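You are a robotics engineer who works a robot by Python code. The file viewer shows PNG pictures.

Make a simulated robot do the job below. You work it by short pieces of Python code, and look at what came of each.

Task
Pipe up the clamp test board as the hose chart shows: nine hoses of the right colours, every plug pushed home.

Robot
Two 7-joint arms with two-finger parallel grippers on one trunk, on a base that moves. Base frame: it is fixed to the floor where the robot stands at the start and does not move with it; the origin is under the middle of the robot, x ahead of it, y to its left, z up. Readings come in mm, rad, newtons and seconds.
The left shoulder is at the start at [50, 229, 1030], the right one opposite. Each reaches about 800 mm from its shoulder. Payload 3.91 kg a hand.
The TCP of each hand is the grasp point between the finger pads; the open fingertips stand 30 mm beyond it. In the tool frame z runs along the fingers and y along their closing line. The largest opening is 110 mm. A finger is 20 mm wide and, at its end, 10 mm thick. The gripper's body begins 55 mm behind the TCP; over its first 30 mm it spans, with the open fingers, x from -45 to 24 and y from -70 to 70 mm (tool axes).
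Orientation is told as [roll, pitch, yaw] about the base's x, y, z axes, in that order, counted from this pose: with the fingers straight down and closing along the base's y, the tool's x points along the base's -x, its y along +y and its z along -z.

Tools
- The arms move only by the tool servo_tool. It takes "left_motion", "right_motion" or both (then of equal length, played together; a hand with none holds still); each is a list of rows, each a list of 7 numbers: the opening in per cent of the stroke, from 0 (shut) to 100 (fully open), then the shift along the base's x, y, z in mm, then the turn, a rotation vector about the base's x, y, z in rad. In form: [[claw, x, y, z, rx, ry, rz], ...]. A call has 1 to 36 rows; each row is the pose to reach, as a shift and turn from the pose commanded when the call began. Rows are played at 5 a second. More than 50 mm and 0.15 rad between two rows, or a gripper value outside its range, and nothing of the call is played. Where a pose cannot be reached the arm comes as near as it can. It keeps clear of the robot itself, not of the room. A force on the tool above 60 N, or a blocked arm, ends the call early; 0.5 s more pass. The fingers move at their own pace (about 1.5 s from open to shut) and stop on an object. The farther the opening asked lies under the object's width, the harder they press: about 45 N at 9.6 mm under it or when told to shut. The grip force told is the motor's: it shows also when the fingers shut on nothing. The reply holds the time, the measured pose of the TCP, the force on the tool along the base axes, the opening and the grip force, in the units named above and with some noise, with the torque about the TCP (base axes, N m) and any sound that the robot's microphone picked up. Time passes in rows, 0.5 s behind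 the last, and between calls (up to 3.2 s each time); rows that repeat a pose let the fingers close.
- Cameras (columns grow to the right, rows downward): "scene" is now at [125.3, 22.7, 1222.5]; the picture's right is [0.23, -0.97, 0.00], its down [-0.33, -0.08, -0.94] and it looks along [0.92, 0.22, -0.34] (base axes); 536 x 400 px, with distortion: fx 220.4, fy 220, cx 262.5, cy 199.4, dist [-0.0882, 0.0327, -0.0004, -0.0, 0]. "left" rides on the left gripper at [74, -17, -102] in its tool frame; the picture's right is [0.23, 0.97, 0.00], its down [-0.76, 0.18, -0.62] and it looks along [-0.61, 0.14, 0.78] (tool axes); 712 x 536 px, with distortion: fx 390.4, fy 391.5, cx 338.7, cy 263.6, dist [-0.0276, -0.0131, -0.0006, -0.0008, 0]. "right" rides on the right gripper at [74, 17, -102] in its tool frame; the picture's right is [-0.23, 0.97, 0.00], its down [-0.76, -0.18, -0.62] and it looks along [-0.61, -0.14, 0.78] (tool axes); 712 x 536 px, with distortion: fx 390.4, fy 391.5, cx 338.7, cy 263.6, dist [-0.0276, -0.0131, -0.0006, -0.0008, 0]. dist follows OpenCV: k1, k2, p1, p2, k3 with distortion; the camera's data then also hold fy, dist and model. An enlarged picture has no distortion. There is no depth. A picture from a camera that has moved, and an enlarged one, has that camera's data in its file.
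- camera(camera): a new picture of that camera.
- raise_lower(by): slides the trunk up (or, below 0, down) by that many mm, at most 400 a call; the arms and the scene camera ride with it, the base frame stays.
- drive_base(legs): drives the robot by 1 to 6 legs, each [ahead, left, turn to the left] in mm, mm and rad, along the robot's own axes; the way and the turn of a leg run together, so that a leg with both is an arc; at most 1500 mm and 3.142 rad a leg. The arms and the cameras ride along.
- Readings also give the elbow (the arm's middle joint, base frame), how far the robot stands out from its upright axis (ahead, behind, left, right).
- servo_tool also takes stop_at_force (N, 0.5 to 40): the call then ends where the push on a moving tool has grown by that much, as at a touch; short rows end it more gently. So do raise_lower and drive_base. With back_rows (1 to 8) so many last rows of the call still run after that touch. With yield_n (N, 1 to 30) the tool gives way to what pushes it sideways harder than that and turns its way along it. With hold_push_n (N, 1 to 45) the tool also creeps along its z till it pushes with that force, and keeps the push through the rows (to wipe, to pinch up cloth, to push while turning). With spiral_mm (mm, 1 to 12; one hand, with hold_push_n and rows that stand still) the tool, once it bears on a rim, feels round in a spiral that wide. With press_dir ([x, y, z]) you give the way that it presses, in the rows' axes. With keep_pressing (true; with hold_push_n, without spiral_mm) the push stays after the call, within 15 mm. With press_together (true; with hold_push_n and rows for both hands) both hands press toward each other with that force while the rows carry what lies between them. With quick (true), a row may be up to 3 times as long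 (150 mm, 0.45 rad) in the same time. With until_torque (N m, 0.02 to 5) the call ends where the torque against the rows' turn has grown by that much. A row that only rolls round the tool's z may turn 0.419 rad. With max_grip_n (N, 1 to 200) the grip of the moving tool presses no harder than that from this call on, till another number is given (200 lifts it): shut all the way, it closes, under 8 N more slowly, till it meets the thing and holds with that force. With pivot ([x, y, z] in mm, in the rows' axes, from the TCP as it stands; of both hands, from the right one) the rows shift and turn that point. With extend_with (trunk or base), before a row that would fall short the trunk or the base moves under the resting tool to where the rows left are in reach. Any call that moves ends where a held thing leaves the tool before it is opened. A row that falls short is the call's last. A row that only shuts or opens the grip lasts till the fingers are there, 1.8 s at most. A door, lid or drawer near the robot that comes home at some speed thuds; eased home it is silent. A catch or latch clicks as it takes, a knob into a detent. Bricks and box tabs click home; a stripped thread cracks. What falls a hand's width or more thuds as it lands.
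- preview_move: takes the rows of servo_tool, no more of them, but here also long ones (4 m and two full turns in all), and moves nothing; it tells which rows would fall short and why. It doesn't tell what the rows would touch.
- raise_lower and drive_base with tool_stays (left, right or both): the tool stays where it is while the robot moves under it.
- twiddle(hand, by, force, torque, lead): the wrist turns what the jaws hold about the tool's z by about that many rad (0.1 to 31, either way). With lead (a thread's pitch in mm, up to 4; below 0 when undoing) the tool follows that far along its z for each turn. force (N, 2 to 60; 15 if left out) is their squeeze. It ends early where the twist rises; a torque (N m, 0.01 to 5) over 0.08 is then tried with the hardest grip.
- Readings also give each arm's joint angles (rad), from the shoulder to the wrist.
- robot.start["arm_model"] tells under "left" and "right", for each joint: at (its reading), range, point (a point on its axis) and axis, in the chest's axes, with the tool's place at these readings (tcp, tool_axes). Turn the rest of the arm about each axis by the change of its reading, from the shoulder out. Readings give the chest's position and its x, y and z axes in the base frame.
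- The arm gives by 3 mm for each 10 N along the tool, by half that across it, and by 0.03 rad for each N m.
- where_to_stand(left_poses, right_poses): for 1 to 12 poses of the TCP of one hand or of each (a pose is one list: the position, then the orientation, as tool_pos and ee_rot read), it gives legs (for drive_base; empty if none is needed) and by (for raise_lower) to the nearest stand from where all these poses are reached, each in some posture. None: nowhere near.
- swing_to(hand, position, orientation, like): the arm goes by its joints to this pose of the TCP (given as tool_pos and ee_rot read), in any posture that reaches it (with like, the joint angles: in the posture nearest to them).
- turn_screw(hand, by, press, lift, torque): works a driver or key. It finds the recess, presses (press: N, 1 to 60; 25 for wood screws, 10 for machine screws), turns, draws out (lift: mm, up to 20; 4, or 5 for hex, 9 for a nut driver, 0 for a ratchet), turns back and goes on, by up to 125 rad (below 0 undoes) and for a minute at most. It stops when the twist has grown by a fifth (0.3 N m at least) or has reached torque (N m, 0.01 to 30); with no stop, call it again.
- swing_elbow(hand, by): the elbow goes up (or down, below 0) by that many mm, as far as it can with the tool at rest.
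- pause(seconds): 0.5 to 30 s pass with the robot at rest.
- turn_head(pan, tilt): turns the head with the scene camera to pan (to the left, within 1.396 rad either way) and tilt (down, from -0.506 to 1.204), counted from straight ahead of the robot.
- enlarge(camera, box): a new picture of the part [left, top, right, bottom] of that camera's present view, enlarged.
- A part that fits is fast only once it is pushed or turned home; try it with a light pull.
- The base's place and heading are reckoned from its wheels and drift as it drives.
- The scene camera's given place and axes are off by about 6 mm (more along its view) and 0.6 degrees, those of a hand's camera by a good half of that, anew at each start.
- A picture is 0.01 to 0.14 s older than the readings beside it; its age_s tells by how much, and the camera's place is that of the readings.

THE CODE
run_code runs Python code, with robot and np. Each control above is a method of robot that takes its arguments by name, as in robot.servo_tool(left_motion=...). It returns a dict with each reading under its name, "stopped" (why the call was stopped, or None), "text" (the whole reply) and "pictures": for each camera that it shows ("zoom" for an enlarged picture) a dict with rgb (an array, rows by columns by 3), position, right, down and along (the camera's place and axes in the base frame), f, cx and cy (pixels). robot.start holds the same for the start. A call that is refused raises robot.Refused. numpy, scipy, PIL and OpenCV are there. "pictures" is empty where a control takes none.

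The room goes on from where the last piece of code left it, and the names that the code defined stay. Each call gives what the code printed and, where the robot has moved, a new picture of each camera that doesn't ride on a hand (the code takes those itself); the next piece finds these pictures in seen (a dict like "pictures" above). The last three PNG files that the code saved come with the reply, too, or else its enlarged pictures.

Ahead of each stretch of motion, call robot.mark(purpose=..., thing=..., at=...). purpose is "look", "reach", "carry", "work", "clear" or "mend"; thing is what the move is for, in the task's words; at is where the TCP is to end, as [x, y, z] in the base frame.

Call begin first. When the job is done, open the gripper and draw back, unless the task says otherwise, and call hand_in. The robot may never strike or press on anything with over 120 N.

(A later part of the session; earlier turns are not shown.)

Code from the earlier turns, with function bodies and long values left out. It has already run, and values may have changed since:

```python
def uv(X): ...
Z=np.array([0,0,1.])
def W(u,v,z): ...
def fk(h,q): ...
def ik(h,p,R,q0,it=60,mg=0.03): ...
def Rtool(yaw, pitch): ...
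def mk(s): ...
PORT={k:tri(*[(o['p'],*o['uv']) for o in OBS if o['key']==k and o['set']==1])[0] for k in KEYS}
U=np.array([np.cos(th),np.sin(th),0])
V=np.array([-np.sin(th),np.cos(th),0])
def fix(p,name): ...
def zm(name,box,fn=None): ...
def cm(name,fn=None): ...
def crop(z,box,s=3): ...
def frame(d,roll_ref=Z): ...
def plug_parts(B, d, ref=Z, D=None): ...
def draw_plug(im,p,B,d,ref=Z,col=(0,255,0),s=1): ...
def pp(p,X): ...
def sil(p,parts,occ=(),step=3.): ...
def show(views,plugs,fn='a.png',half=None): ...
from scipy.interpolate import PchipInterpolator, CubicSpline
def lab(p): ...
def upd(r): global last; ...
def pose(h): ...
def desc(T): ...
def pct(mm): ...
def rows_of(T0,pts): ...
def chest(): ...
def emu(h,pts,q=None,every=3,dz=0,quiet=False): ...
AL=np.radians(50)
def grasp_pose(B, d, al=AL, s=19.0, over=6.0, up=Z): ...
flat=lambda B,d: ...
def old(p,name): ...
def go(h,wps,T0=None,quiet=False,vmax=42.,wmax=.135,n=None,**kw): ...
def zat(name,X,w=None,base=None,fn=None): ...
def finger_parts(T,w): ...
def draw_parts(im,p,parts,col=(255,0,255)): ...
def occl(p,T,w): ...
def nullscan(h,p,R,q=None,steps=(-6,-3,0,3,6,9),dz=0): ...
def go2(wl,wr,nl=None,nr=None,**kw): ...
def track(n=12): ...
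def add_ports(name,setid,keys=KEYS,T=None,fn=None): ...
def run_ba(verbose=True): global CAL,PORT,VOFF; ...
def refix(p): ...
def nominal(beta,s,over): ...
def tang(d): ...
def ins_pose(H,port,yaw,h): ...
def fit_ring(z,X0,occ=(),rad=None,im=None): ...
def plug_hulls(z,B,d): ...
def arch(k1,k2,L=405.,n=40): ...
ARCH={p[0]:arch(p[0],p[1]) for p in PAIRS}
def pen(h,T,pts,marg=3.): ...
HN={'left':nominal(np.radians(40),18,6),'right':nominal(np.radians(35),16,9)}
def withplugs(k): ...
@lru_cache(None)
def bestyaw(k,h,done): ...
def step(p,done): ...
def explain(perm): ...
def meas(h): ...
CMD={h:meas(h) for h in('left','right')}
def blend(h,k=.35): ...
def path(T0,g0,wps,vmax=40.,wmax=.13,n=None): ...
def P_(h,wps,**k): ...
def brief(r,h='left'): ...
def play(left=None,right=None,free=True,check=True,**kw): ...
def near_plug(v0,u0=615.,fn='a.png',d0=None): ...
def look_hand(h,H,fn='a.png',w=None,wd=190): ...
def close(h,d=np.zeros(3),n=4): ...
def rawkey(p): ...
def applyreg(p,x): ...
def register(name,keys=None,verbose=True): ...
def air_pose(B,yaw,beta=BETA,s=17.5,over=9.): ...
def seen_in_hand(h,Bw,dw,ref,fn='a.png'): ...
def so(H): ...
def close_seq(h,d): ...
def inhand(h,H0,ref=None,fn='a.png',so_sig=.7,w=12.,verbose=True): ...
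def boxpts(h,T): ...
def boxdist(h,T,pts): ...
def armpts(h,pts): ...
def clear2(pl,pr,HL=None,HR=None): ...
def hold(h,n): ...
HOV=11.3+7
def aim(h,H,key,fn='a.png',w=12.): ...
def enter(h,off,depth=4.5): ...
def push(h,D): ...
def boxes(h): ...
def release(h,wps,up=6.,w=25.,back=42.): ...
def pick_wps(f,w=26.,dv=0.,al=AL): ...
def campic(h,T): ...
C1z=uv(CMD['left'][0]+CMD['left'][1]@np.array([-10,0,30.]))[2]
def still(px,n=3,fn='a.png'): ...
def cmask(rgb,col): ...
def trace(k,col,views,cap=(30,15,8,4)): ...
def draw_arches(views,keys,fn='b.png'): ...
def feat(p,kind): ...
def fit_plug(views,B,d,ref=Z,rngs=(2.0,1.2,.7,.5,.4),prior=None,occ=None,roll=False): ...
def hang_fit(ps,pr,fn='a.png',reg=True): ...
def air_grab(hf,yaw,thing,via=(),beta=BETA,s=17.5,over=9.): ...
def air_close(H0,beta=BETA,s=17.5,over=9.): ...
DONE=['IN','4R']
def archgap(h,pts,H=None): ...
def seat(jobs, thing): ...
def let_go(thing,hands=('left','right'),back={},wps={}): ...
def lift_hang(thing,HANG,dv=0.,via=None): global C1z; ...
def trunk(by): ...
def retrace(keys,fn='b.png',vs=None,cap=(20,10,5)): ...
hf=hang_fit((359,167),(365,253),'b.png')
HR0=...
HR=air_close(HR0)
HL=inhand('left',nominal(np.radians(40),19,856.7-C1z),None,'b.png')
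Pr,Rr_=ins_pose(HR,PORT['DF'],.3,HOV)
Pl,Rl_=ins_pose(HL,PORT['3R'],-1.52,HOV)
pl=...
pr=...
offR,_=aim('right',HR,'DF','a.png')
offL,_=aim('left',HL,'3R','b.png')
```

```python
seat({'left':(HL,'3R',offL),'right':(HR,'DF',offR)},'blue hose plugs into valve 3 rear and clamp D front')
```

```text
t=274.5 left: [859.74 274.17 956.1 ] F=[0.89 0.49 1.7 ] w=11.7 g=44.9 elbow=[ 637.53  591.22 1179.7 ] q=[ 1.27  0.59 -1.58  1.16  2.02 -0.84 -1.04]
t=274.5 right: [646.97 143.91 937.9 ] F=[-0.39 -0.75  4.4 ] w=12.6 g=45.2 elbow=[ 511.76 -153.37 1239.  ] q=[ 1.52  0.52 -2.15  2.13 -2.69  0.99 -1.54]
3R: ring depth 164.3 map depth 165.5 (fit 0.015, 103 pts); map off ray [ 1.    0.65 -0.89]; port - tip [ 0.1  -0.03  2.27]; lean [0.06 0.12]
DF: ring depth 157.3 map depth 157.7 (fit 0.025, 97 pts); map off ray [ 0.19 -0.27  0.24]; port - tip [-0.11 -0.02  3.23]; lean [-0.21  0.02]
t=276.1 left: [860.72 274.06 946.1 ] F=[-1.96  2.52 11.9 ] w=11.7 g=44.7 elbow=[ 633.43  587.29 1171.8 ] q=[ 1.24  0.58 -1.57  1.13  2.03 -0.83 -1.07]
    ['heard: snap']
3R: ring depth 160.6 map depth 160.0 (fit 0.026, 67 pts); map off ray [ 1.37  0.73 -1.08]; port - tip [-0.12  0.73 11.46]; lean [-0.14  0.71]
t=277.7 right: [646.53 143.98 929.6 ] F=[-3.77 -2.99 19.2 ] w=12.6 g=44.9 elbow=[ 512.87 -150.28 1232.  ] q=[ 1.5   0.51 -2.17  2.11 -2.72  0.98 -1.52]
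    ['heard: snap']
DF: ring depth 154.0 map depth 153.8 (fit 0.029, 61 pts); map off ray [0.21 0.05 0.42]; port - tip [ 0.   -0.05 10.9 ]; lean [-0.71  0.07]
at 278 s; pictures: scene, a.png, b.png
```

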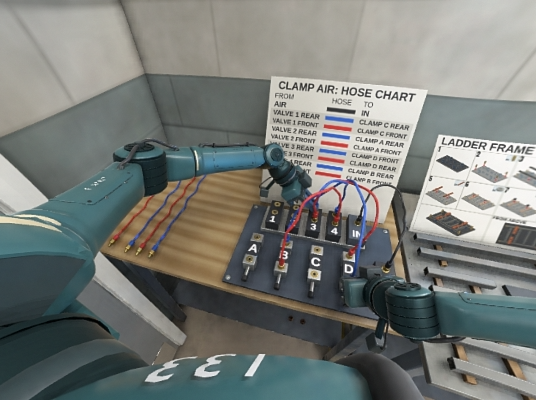

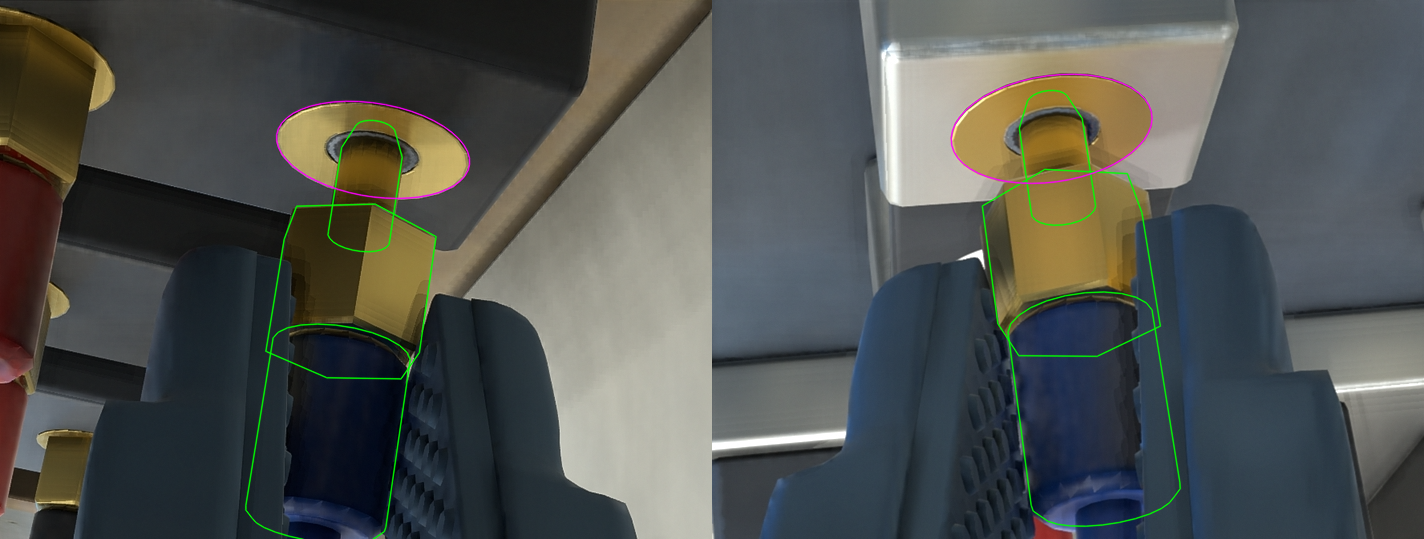

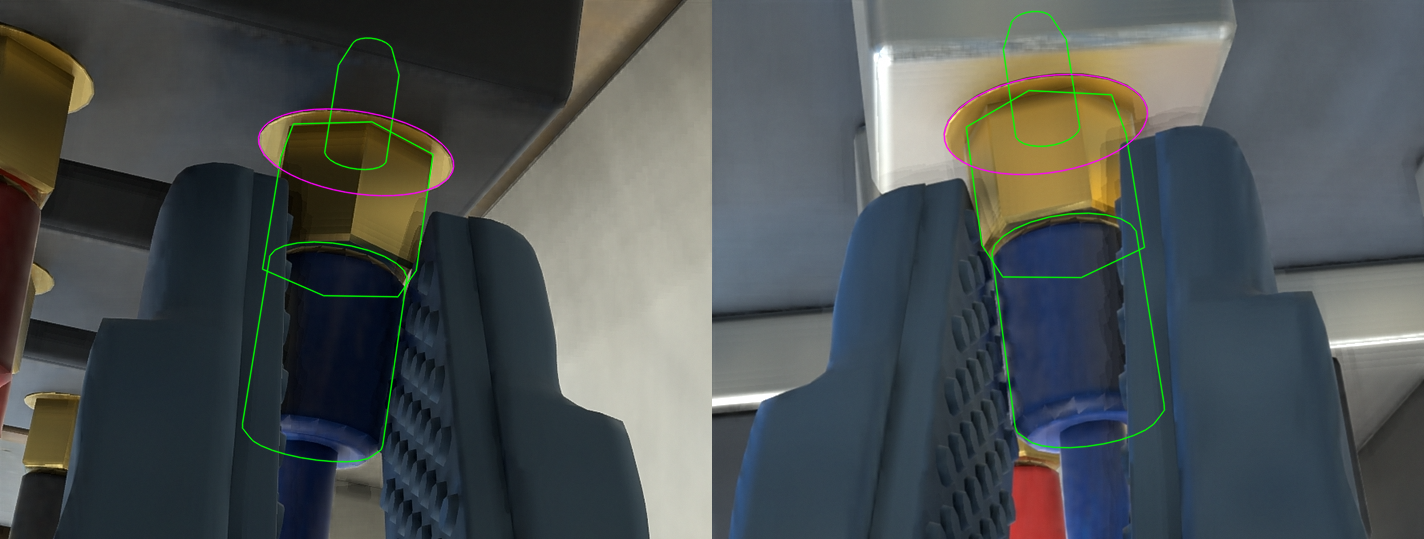

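```python
DONE.append('3R')
let_go('blue hose, valve 3 rear to clamp D front')
qr=np.array([1.7,.1,-1.95,1.6,-2.2,1.1,-1.6])
for k in('AR','AF','CR','CF'):
    for y in (0,.25,.5):
        P0,R0_=ins_pose(HN['right'],PORT[k],y,0);c,Rb=chest();q,e=ik('right',Rb.T@(P0-c),Rb.T@R0_,qr,it=200,mg=0)
        print(k,y,q,'%.3f'%e,uv(Rb@fk('right',q)[2][3]+c).round(),end=' ');archgap('right',[(P0,R0_,0)])
```

```text
left unload 7.350115102957034
right unload 9.252448030981213
t=279.8 left: [857.93 300.88 979.8 ] F=[-0.65 -1.26 -0.4 ] w=25.1 g=0.1 elbow=[ 627.1   616.65 1191.6 ] q=[ 1.29  0.68 -1.55  1.25  2.01 -0.88 -1.02]
    off command [-0.73 -0.43  1.3 ]
t=279.8 right: [624.74 136.29 965.8 ] F=[0.1  0.03 0.7 ] w=25.6 g=0.1 elbow=[ 502.94 -162.9  1254.  ] q=[ 1.59  0.57 -2.15  2.26 -2.65  1.04 -1.53]
    off command [1.46 0.06 0.53]
AR 0 [ 1.27 -0.4  -1.89  1.15 -2.4   1.26 -1.52] 0.000 [ 551.  123. 1173.] right arch gap (min,row,end) {'IN': (246, 0, 246), '4R': (35, 0, 35), '4F': (22, 0, 22), '3F': (140, 0, 140), '3R': (154, 0, 154)} rows 1
AR 0.25 [ 1.42 -0.35 -2.04  1.27 -2.27  1.01 -1.6 ] 0.000 [ 564.  105. 1211.] right arch gap (min,row,end) {'IN': (238, 0, 238), '4R': (28, 0, 28), '4F': (4, 0, 4), '3F': (129, 0, 129), '3R': (144, 0, 144)} rows 1
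AR 0.5 [ 1.45 -0.27 -2.05  1.33 -2.25  0.84 -1.81] 0.000 [ 570.   80. 1218.] right arch gap (min,row,end) {'IN': (234, 0, 234), '4R': (18, 0, 18), '4F': (-9, 0, -9), '3F': (121, 0, 121), '3R': (131, 0, 131)} rows 1
AF 0 [ 1.32 -0.4  -1.98  1.42 -2.38  1.37 -1.27] 0.000 [ 555.  121. 1186.] right arch gap (min,row,end) {'IN': (289, 0, 289), '4R': (84, 0, 84), '4F': (36, 0, 36), '3F': (197, 0, 197), '3R': (186, 0, 186)} rows 1
AF 0.25 [ 1.44 -0.35 -2.06  1.52 -2.35  1.16 -1.37] 0.000 [ 566.  104. 1217.] right arch gap (min,row,end) {'IN': (278, 0, 278), '4R': (80, 0, 80), '4F': (27, 0, 27), '3F': (186, 0, 186), '3R': (176, 0, 176)} rows 1
AF 0.5 [ 1.47 -0.27 -2.08  1.59 -2.39  0.98 -1.56] 0.000 [ 571.   78. 1224.] right arch gap (min,row,end) {'IN': (268, 0, 268), '4R': (68, 0, 68), '4F': (18, 0, 18), '3F': (176, 0, 176), '3R': (163, 0, 163)} rows 1
CR 0 [ 1.5   0.07 -2.08  1.69 -2.4   1.12 -1.33] 0.000 [ 568.  -25. 1231.] right arch gap (min,row,end) {'IN': (114, 0, 114), '4R': (26, 0, 26), '4F': (14, 0, 14), '3F': (40, 0, 40), '3R': (6, 0, 6)} rows 1
CR 0.25 [ 1.52  0.15 -2.1   1.73 -2.45  0.94 -1.54] 0.000 [ 562.  -51. 1236.] right arch gap (min,row,end) {'IN': (100, 0, 100), '4R': (40, 0, 40), '4F': (25, 0, 25), '3F': (33, 0, 33), '3R': (-5, 0, -5)} rows 1
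CR 0.5 [ 1.55  0.22 -2.13  1.74 -2.42  0.73 -1.8 ] 0.000 [ 556.  -71. 1244.] right arch gap (min,row,end) {'IN': (83, 0, 83), '4R': (54, 0, 54), '4F': (35, 0, 35), '3F': (22, 0, 22), '3R': (-17, 0, -17)} rows 1
CF 0 [ 1.5   0.08 -2.12  1.93 -2.49  1.28 -1.14] 0.000 [ 567.  -28. 1229.] right arch gap (min,row,end) {'IN': (131, 0, 131), '4R': (84, 0, 84), '4F': (38, 0, 38), '3F': (85, 0, 85), '3R': (28, 0, 28)} rows 1
CF 0.25 [ 1.52  0.17 -2.15  1.98 -2.58  1.11 -1.34] 0.000 [ 560.  -57. 1234.] right arch gap (min,row,end) {'IN': (124, 0, 124), '4R': (88, 0, 88), '4F': (51, 0, 51), '3F': (81, 0, 81), '3R': (19, 0, 19)} rows 1
CF 0.5 [ 1.54  0.26 -2.16  2.   -2.61  0.9  -1.58] 0.000 [ 551.  -83. 1240.] right arch gap (min,row,end) {'IN': (118, 0, 118), '4R': (93, 0, 93), '4F': (56, 0, 56), '3F': (70, 0, 70), '3R': (14, 0, 14)} rows 1
at 280 s; pictures: scene
```

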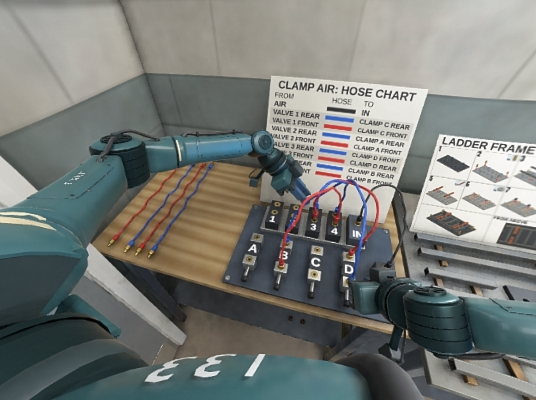

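```python
READY2=(W(640,245,1215),Rtool(.55,-.55),44)
for k,y in (('AR',.2),('AR',.3),('AF',.3),('AF',.45)):
    P0,R0_=ins_pose(HN['right'],PORT[k],y,-9)
    Pa,Ra,_=air_pose(W(745,345,1130),.45)
    pts=[(W(630,160,1150),Rtool(.4,-.6),0),(*READY2[:2],0),(Pa,Ra,0),(P0+W(0,0,190),R0_,0),(P0+Z*60,R0_,0),(P0,R0_,0)]
    print(k,y,robot.preview_move(right_motion=rows_of(CMD['right'],pts))['text'])
COL='blue';f=near_plug(698,620)
```

```text
AR 0.2 every row is in reach
AR 0.3 every row is in reach
AF 0.3 every row is in reach
AF 0.45 every row is in reach
plug [620.8  697.14 856.5 ] [1.   0.02 0.  ] 0.103 [array([620.79, 697.13]), array([620.8 , 697.14]), array([620.82, 697.14])]
at 280 s; pictures: scene, a.png
```

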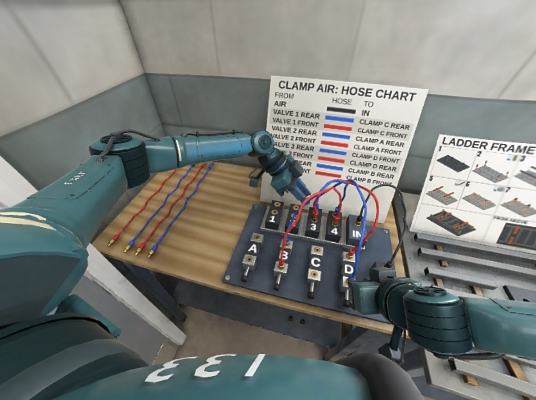

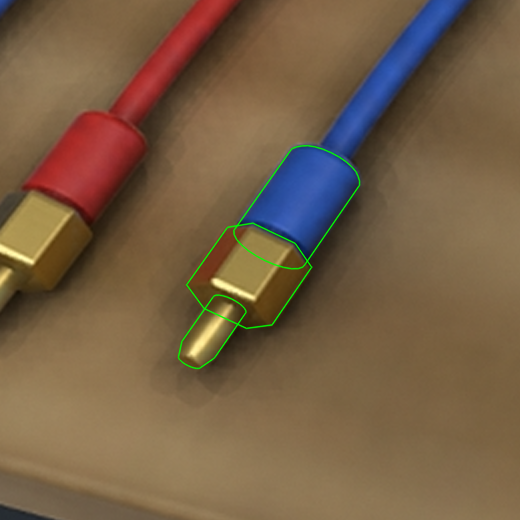

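```python
def pick_wps(f,w=26.,dv=0.,al=AL,over=5.8):
    d=f[1]*np.array([1,1,0]);d/=np.linalg.norm(d)
    if abs(d@V)<.07: Bc=W(f[0]@U,(f[0]+18*f[1])@V+dv,856.7);d=U
    else: Bc=f[0]*np.array([1,1,0])+Z*856.7+V*dv
    Pg,Rg=grasp_pose(Bc,d,al=al,s=17.3,over=over)
    return [(Pg+W(4,-3,34),Rg,w,32),(Pg+Z*8,Rg,w,16),(Pg,Rg,w,6)],Pg
wp,Pg=pick_wps(f,26,dv=-.5)
pl=P_('left',[(W(852,400,1040),Rtool(-1.2,-.35),26),(W(790,560,1020),Rtool(-.42,.35),26),(W(695,665,950),Rtool(-.08,.78),26)]+wp)
READY2=(W(632,241,1205),Rtool(.55,-.55),44)
pr=P_('right',[(W(612,150,1090),Rtool(.38,-.6),34),READY2])
q,mx,me=emu('left',pl,every=4);clear2(pl,pr);archgap('left',pl);archgap('right',pr)
if mx<720:
    robot.mark(purpose='reach',thing='blue hose for valve 2 rear, near plug',at=[float(a) for a in Pg])
    r=play(left=pl,right=pr)
    look_hand('left',nominal(np.radians(40),18.5,6.1));retrace(['4R','4F','3F','3R'],cap=(12,6,4))
```

```text
0 [859.13 309.33 986.11] elbow [ 627.91  620.23 1199.05] [ 1.32  0.7  -1.57  1.27  1.99 -0.9  -0.97] err 0.000
4 [ 851.27  405.52 1039.98] elbow [ 609.89  663.79 1265.87] [ 1.61  0.86 -1.76  1.48  1.75 -1.11 -0.41] err 0.000
8 [ 828.49  484.89 1034.13] elbow [ 604.9   669.98 1279.72] [ 1.68  0.89 -1.86  1.43  1.74 -1.4  -0.09] err 0.000
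12 [ 787.42  564.49 1018.88] elbow [ 598.    679.27 1277.46] [ 1.69  0.92 -1.97  1.34  1.78 -1.65  0.17] err 0.000
16 [695.97 664.13 950.87] elbow [ 574.31  705.27 1238.77] [ 1.49  1.03 -2.09  1.16  1.92 -1.79  0.17] err 0.000
20 [654.66 696.93 882.72] elbow [ 571.94  700.29 1201.  ] [ 1.29  1.   -2.12  0.99  2.   -1.71  0.07] err 0.001
22 [654.66 696.93 877.84] elbow [ 573.43  697.75 1197.61] [ 1.27  0.99 -2.12  0.97  2.   -1.7   0.06] err 0.000
gap [224, 234, 245, 248, 249, 247, 238, 233, 235, 243, 251, 261, 274, 295, 319, 345, 360, 373, 376, 372, 369, 367, 367] | left elbow v max 712
left arch gap (min,row,end) {'IN': (149, 0, 512), '4R': (47, 0, 318), '4F': (53, 0, 317), '3F': (25, 0, 386), '3R': (26, 0, 392)} rows 23
right arch gap (min,row,end) {'IN': (76, 0, 194), '4R': (155, 7, 156), '4F': (146, 7, 146), '3F': (84, 0, 177), '3R': (16, 0, 139)} rows 9
t=284.7 left: [654.95 696.5  876.8 ] F=[-0.78  1.12  0.4 ] w=25.1 g=0.3 elbow=[ 577.33  695.66 1199.8 ] q=[ 1.29  0.99 -2.15  0.98  2.02 -1.69  0.07]
    off command [ 0.24 -0.41 -0.83]
t=284.7 right: [ 632.88  241.03 1204.9 ] F=[-0.19 -0.06  0.  ] w=43.8 g=0.0 elbow=[ 492.19 -103.56 1418.5 ] q=[ 2.15  0.37 -1.73  2.11 -1.56  1.05 -2.06]
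    off command [ 0.67  0.24 -0.11]
4R [[ 863.  835.  797.  759.  731.  736.  746.  739.  735.]
 [ 194.  194.  204.  212.  238.  283.  304.  319.  319.]
 [ 938.  975. 1008. 1040. 1069. 1062. 1018.  972.  922.]]
4F [[ 828.  816.  789.  765.  750.  721.  691.  669.  662.]
 [ 194.  197.  202.  221.  267.  297.  312.  321.  319.]
 [ 938.  987. 1029. 1069. 1079. 1053. 1016.  971.  922.]]
3F [[ 828.  808.  790.  787.  781.  757.  738.  732.  735.]
 [ 254.  261.  250.  216.  167.  132.  127.  139.  149.]
 [ 938.  984. 1030. 1070. 1087. 1065. 1019.  971.  922.]]
3R [[ 862.  831.  792.  756.  732.  705.  677.  664.  662.]
 [ 254.  252.  250.  238.  205.  165.  159.  153.  149.]
 [ 938.  971. 1002. 1037. 1066. 1060. 1019.  972.  922.]]
at 285 s; pictures: scene, a.png, b.png
```

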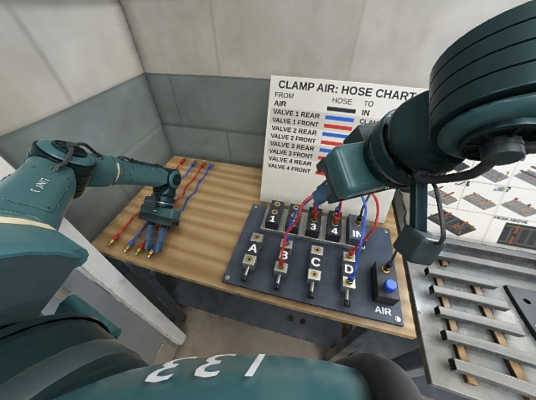

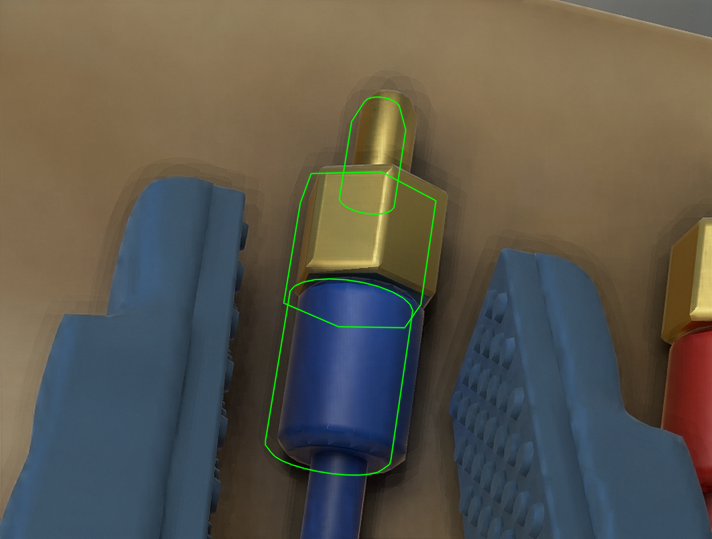

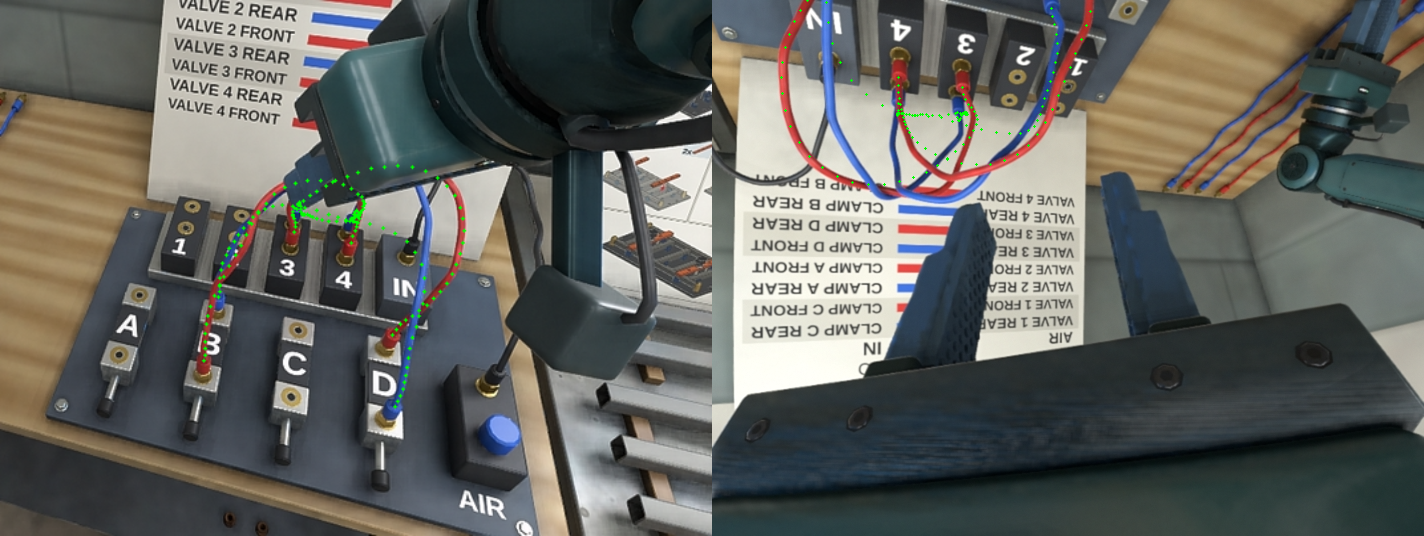

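```python
def setarch(k,tab):
    t=np.array(tab,float).T;ARCH[k]=np.array([W(*a) for a in CubicSpline(np.arange(9)*5,t)(np.arange(41))])
setarch('4R',[[863,862,857,831,792,761,750,740,735],[194,190,196,218,247,277,303,318,319],[938,988,1037,1072,1080,1057,1018,971,922]])
setarch('4F',[[828,826,815,791,759,724,694,672,662],[194,197,210,236,274,299,313,321,319],[938,988,1035,1070,1076,1053,1015,971,922]])
setarch('3F',[[828,832,836,829,805,774,751,739,735],[254,251,236,209,168,140,133,142,149],[938,988,1035,1076,1089,1064,1020,972,922]])
ARCH['3R']=arch('3R','DF')
HANG2=(W(726,440,1486),Rtool(-1.2,-.68),0)
via=[(W(750,665,1000),Rtool(0,.6),0),(W(825,612,1150),Rtool(0,.2),0),(W(835,575,1250),Rtool(-.1,-.12),0,20),(W(800,520,1390),Rtool(-.52,-.42),0,34),(W(762,478,1465),Rtool(-.88,-.58),0,32)]
lift_hang('blue hose for valve 2 rear',HANG2,dv=.8,via=via)
```

```text
t=286.1 left: [654.71 697.57 877.4 ] F=[ 0.14 -1.11  0.1 ] w=12.0 g=44.6 elbow=[ 577.33  695.66 1199.8 ] q=[ 1.29  0.99 -2.15  0.98  2.02 -1.69  0.06]
    off command [ 0.01 -0.25  0.03]
C1z 850.6053599073339
0 [654.94 697.5  884.28] elbow [ 572.91  701.19 1203.37] [ 1.31  1.   -2.15  1.    2.01 -1.7   0.07] err 0.000
7 [ 797.24  637.5  1077.72] elbow [ 579.83  699.07 1294.24] [ 1.8   1.   -2.    1.13  1.89 -1.8   0.28] err 0.000
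14 [ 834.83  580.4  1235.7 ] elbow [ 556.6   706.53 1348.85] [ 2.12  1.02 -1.86  1.35  1.77 -1.74  0.41] err 0.000
21 [ 779.87  496.87 1438.26] elbow [ 535.39  696.66 1402.41] [ 2.38  0.95 -1.59  1.36  1.96 -1.77  0.02] err 0.000
26 [ 726.  440. 1486.] elbow [ 539.97  689.02 1407.56] [ 2.36  0.92 -1.43  1.36  2.21 -1.74 -0.23] err 0.000
27 elbow max 717.3908935548034 0.00031146581218224347
t=291.8 left: [ 725.46  439.36 1484.3 ] F=[-0.26 -0.19 -0.6 ] w=12.0 g=45.4 elbow=[ 537.99  688.67 1408.5 ] q=[ 2.37  0.92 -1.44  1.35  2.21 -1.74 -0.23]
    off command [-0.5  -1.2  -0.97]
[ 770.45  324.96 1139.66] [294.18 162.45] [366.39 251.12]
at 315 s; pictures: scene, b.png, a.png
```

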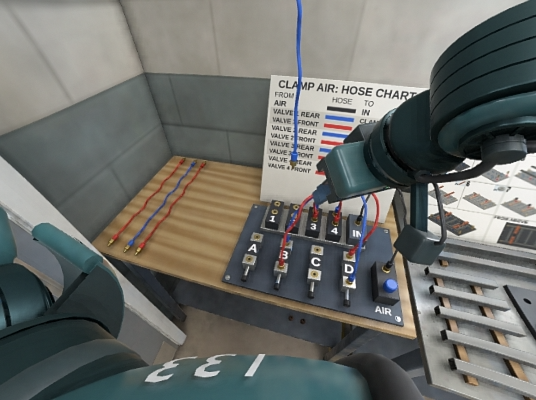

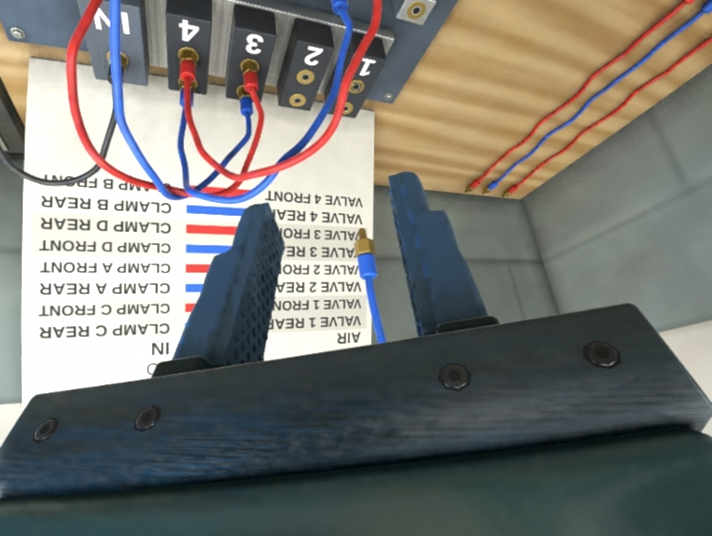

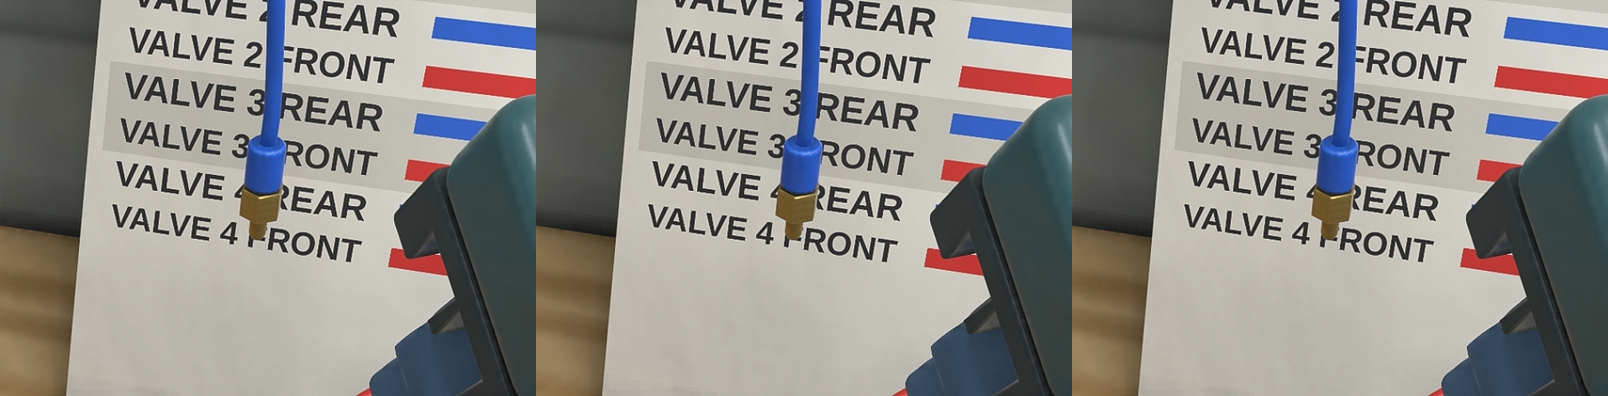

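```python
hf=hang_fit((293,161),(365,253),'b.png')
if hf[3]<.15 and abs(hf[1][2])>.995:
    HR0=air_grab(hf,.42,'blue hose for clamp A rear, hanging plug')
```

```text
scene registered on ['AF', 'AR', 'CF', 'CR', '1F', '1R'] [-0.09 -0.    0.08  0.17 -0.07  0.11] rms 0.05
right registered on ['2F', '2R'] [ 0.04 -0.58  0.11 -1.21 -0.46 -1.34] rms 0.03
rough [ 781.58  328.55 1136.  ] [0.8, 0.8]
   [ 780.26  327.59 1127.82] [ 0.01 -0.01  1.  ] 0.100
   [ 780.24  327.58 1127.83] [ 0.01 -0.01  1.  ] 0.102
   [ 780.31  327.6  1127.8 ] [ 0.01 -0.01  1.  ] 0.098
gap [221, 206, 186, 169, 154, 141, 134, 132] | left elbow v max 689
t=317.6 right: [ 764.71  320.99 1165.2 ] F=[-0.1  -0.03 -0.2 ] w=33.8 g=0.1 elbow=[ 549.73    3.92 1378.  ] q=[ 1.97 -0.01 -1.83  1.52 -1.68  0.98 -2.1 ]
    off command [-0.99 -0.03  1.02]
right no ports
by map   [ 6.78 -0.34 40.74] 35.0
by image [ 8.05  1.14 38.06] 35.1 0.050
s,over (17.69583640548705, 8.87105321455483) y 0.400918677991396
at 318 s; pictures: scene, b.png, a.png
```

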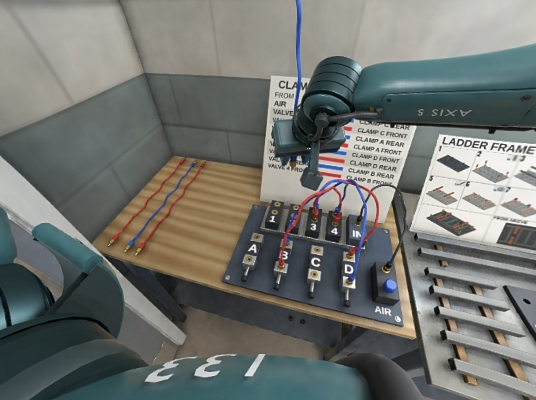

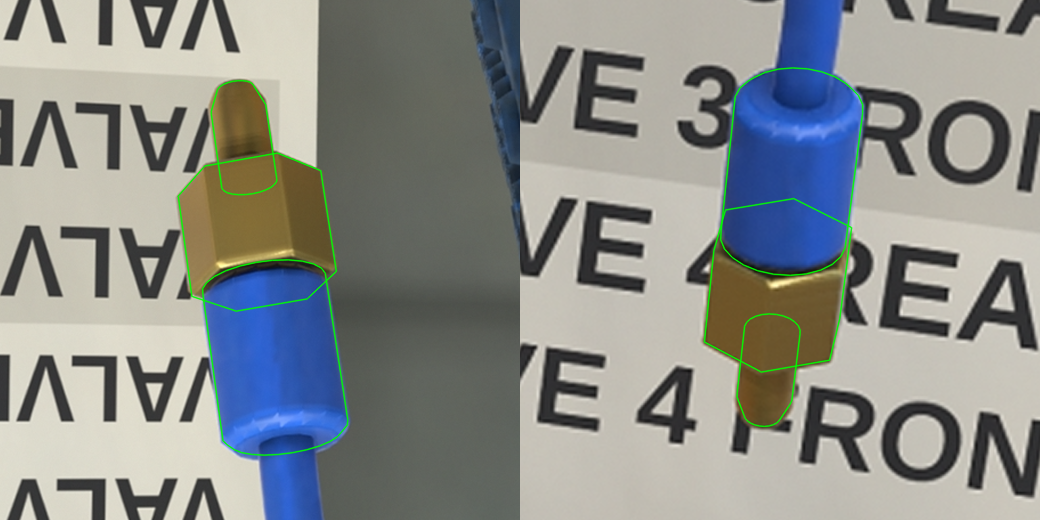

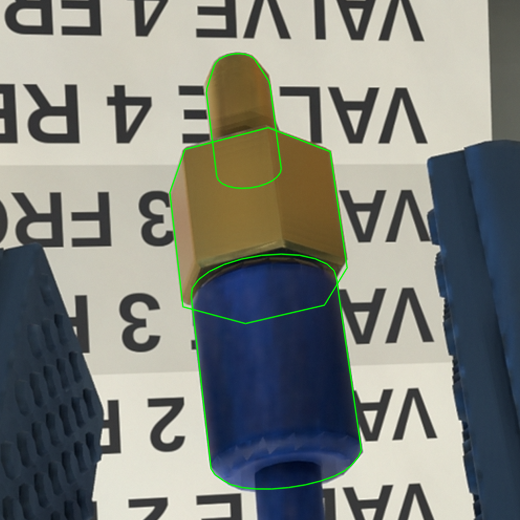

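```python
HR=air_close(HR0)
HL=inhand('left',nominal(np.radians(40),19,856.7-C1z),None,'b.png')
Pr,Rr_=ins_pose(HR,PORT['AR'],.2,HOV);Pl,Rl_=ins_pose(HL,PORT['2R'],-1.65,HOV)
pl=P_('left',[(W(835,395,1340),Rtool(-1.5,-.66),0,38),(Pl+W(4,15,190),Rl_,0,40),(Pl+W(0,3,55),Rl_,0,36),(Pl+Z*12,Rl_,0,22),(Pl,Rl_,0,10)])
pr=hold('right',2)+P_('right',[(W(728,385,1150),Rtool(.32,-.61),0,18),(Pr+W(0,2,100),Rr_,0,22),(Pr+Z*15,Rr_,0,22),(Pr,Rr_,0,10)])
g=clear2(pl,pr,HL,HR);q,mx,me=emu('left',pl,every=6);q,_,me2=emu('right',pr,every=4);archgap('left',pl);archgap('right',pr)
print(robot.preview_move(left_motion=rows_of(CMD['left'],(pl+[pl[-1]]*9)[:22]),right_motion=rows_of(CMD['right'],(pr+[pr[-1]]*9)[:22]))['text'])
```

```text
t=319.2 right: [ 764.45  320.81 1165.3 ] F=[-0.06  0.19  0.  ] w=12.3 g=44.9 elbow=[ 549.73    3.92 1378.  ] q=[ 1.97 -0.01 -1.82  1.52 -1.68  0.98 -2.1 ]
    off command [-0.9  -0.21  0.76]
right in hand [ 7.18  0.02 38.71] ang 35.2 s,over [17.03  9.01] (prior [17.69  8.87] ) res [0.08 0.06 0.06]
left in hand [ 7.49  0.01 40.94] ang 40.3 s,over [19.66  6.26] (prior [19.    6.09] ) res [0.06 0.07 0.07]
gap [129, 126, 119, 114, 112, 106, 96, 91, 95, 101, 99, 93, 87, 82, 79, 76, 74, 73, 73] | left elbow v max 688
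span [328, 307, 276, 246, 222, 203, 186, 175, 173, 175, 174, 169, 165, 161, 159, 158, 157, 156, 156]
0 [ 734.    437.13 1478.63] elbow [ 542.55  687.61 1405.74] [ 2.34  0.91 -1.44  1.35  2.21 -1.72 -0.26] err 0.001
6 [ 844.98  385.39 1306.2 ] elbow [ 605.34  651.97 1340.65] [ 1.92  0.81 -1.5   1.22  2.2  -1.5  -0.81] err 0.000
12 [ 866.72  341.56 1076.3 ] elbow [ 628.06  632.49 1241.98] [ 1.49  0.75 -1.56  1.21  2.16 -1.15 -1.15] err 0.000
18 [864.94 334.25 964.01] elbow [ 629.78  611.45 1189.97] [ 1.29  0.67 -1.58  1.09  2.16 -1.01 -1.31] err 0.000
0 [ 764.67  320.83 1164.76] elbow [ 551.89    4.11 1377.04] [ 1.97 -0.01 -1.82  1.52 -1.68  0.98 -2.11] err 0.000
4 [ 742.28  359.3  1160.82] elbow [ 552.     40.13 1381.48] [ 1.99 -0.13 -1.82  1.5  -1.7   1.02 -1.96] err 0.000
8 [ 723.24  395.35 1119.  ] elbow [ 553.6    87.24 1366.43] [ 1.96 -0.28 -1.87  1.46 -1.77  1.05 -1.73] err 0.000
12 [ 720.15  401.82 1016.59] elbow [ 560.94  119.1  1311.83] [ 1.79 -0.4  -2.06  1.38 -1.95  0.98 -1.51] err 0.000
16 [720.15 400.34 949.84] elbow [ 565.15  117.93 1247.2 ] [ 1.56 -0.4  -2.1   1.29 -2.15  0.99 -1.5 ] err 0.000
17 [720.15 400.34 947.73] elbow [ 565.04  117.95 1245.03] [ 1.55 -0.4  -2.1   1.29 -2.15  0.99 -1.5 ] err 0.000
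left arch gap (min,row,end) {'IN': (176, 16, 176), '4R': (67, 18, 67), '4F': (80, 15, 87), '3F': (52, 16, 52), '3R': (50, 18, 50)} rows 19
right arch gap (min,row,end) {'IN': (184, 0, 240), '4R': (36, 17, 36), '4F': (11, 17, 11), '3F': (116, 0, 134), '3R': (107, 0, 142)} rows 18
every row is in reach
at 319 s; pictures: scene, a.png, b.png
```

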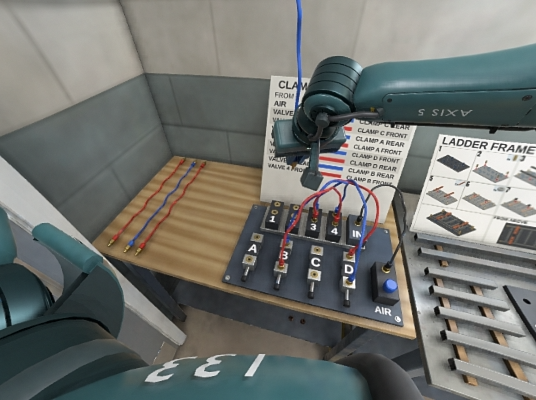

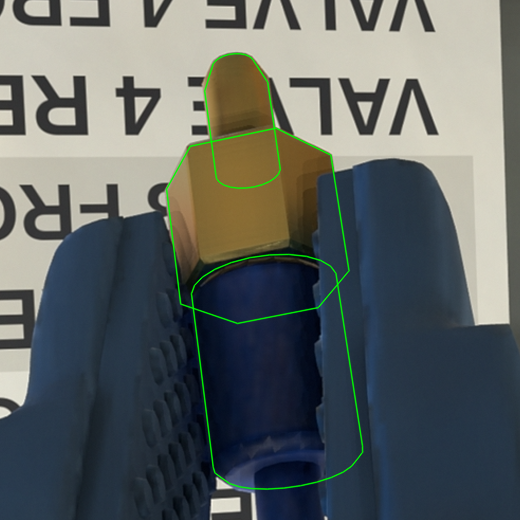

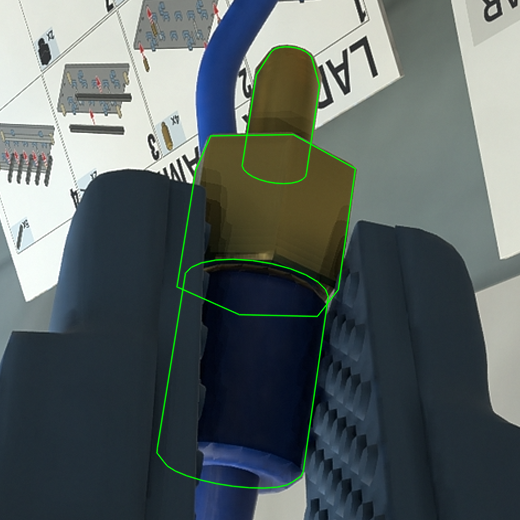

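```python
Pr,Rr_=ins_pose(HR,PORT['AR'],.26,HOV)
pr=hold('right',2)+P_('right',[(W(728,385,1150),Rtool(.36,-.61),0,18),(Pr+W(0,2,100),Rr_,0,22),(Pr+Z*15,Rr_,0,22),(Pr,Rr_,0,10)])
robot.mark(purpose='carry',thing='blue hose, plugs to valve 2 rear and clamp A rear',at=[float(a) for a in Pl])
r=play(left=pl,right=pr)
offR,_=aim('right',HR,'AR','a.png');offL,_=aim('left',HL,'2R','b.png');zm('scene',[200,130,410,320],'c.png');
```

```text
t=323.3 left: [864.03 334.42 963.  ] F=[ 0.29  0.72 -0.9 ] w=12.0 g=44.8 elbow=[ 630.19  615.54 1186.5 ] q=[ 1.29  0.68 -1.58  1.11  2.15 -1.01 -1.3 ]
    off command [-0.85  0.28 -0.02]
t=323.3 right: [721.2  398.11 946.3 ] F=[ 0.88 -0.45 -0.1 ] w=12.3 g=44.3 elbow=[ 568.15   98.81 1222.4 ] q=[ 1.48 -0.33 -2.    1.32 -2.24  1.03 -1.61]
    off command [ 0.1  -0.58 -1.1 ]
AR: ring depth 161.8 map depth 162.1 (fit 0.030, 109 pts); map off ray [0.3  1.04 0.61]; port - tip [-0.51 -0.63 -6.41]; lean [ 0.07 -0.34]
2R: ring depth 169.7 map depth 169.5 (fit 0.021, 109 pts); map off ray [ 1.75  0.58 -0.88]; port - tip [-0.89 -0.97 -6.13]; lean [ 0.25 -0.01]
at 323 s; pictures: scene, a.png, b.png, c.png
```

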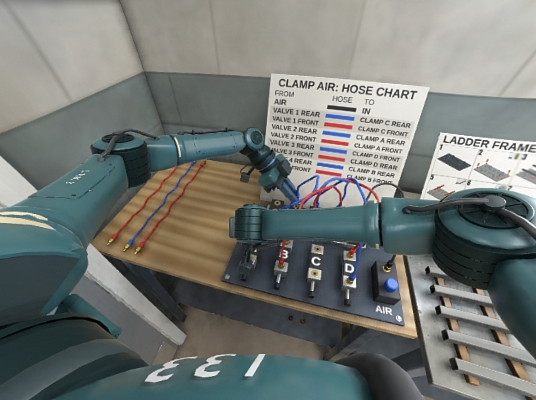

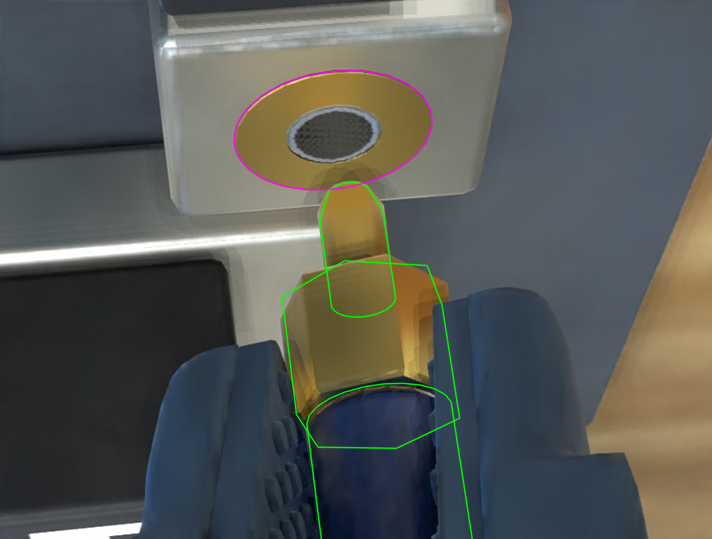

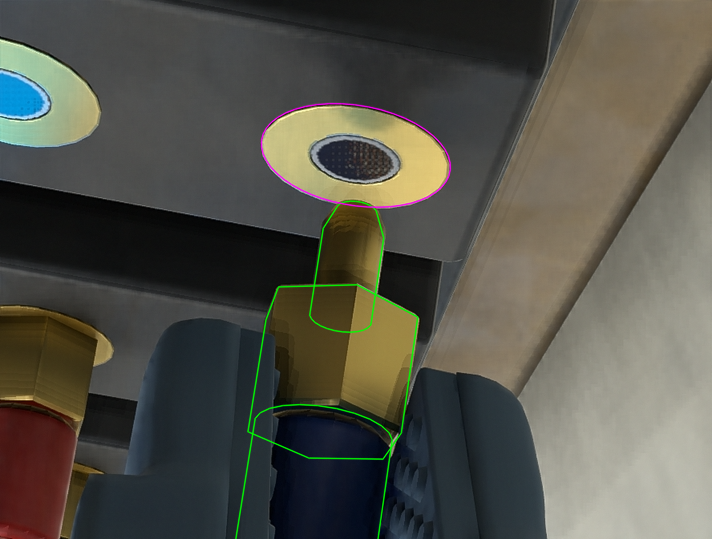

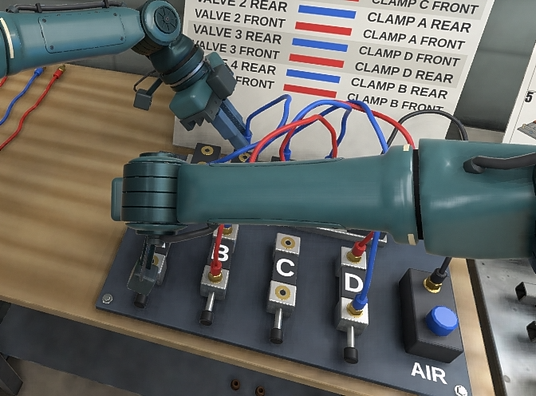

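```python
seat({'left':(HL,'2R',offL),'right':(HR,'AR',offR)},'blue hose plugs into valve 2 rear and clamp A rear')
```

```text
t=324.8 left: [863.79 333.19 953.8 ] F=[ 0.4  -0.92  1.8 ] w=11.9 g=45.2 elbow=[ 629.43  612.98 1181.7 ] q=[ 1.27  0.67 -1.57  1.09  2.15 -1.   -1.31]
t=324.8 right: [720.02 399.84 937.6 ] F=[-1.65 -0.74  2.4 ] w=12.3 g=44.9 elbow=[ 567.03   97.41 1216.1 ] q=[ 1.46 -0.34 -2.02  1.31 -2.25  1.02 -1.6 ]
2R: ring depth 164.3 map depth 164.0 (fit 0.014, 103 pts); map off ray [ 0.84  0.36 -0.62]; port - tip [0.02 0.5  2.6 ]; lean [0.05 0.17]
AR: ring depth 158.2 map depth 158.4 (fit 0.029, 100 pts); map off ray [ 0.31 -0.69  0.38]; port - tip [ 0.49 -0.01  2.  ]; lean [ 0.   -0.33]
t=326.3 left: [863.79 333.19 946.8 ] F=[-1.06  1.03 13.3 ] w=11.9 g=44.9 elbow=[ 631.2   607.78 1178.5 ] q=[ 1.25  0.65 -1.57  1.05  2.17 -0.99 -1.36]
    ['heard: snap']
2R: ring depth 160.7 map depth 160.0 (fit 0.025, 65 pts); map off ray [ 0.71  0.65 -1.39]; port - tip [ 0.    0.59 11.34]; lean [-0.    0.67]
t=327.9 right: [719.31 398.46 930.  ] F=[-0.67 -2.84 17.  ] w=12.3 g=44.4 elbow=[ 563.     96.86 1195.9 ] q=[ 1.37 -0.32 -1.98  1.28 -2.34  1.05 -1.64]
    ['heard: snap']
AR: ring depth 154.3 map depth 154.8 (fit 0.034, 55 pts); map off ray [0.11 0.22 0.25]; port - tip [ 0.88 -0.02 10.48]; lean [-0.68 -0.44]
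at 328 s; pictures: scene, a.png, b.png
```

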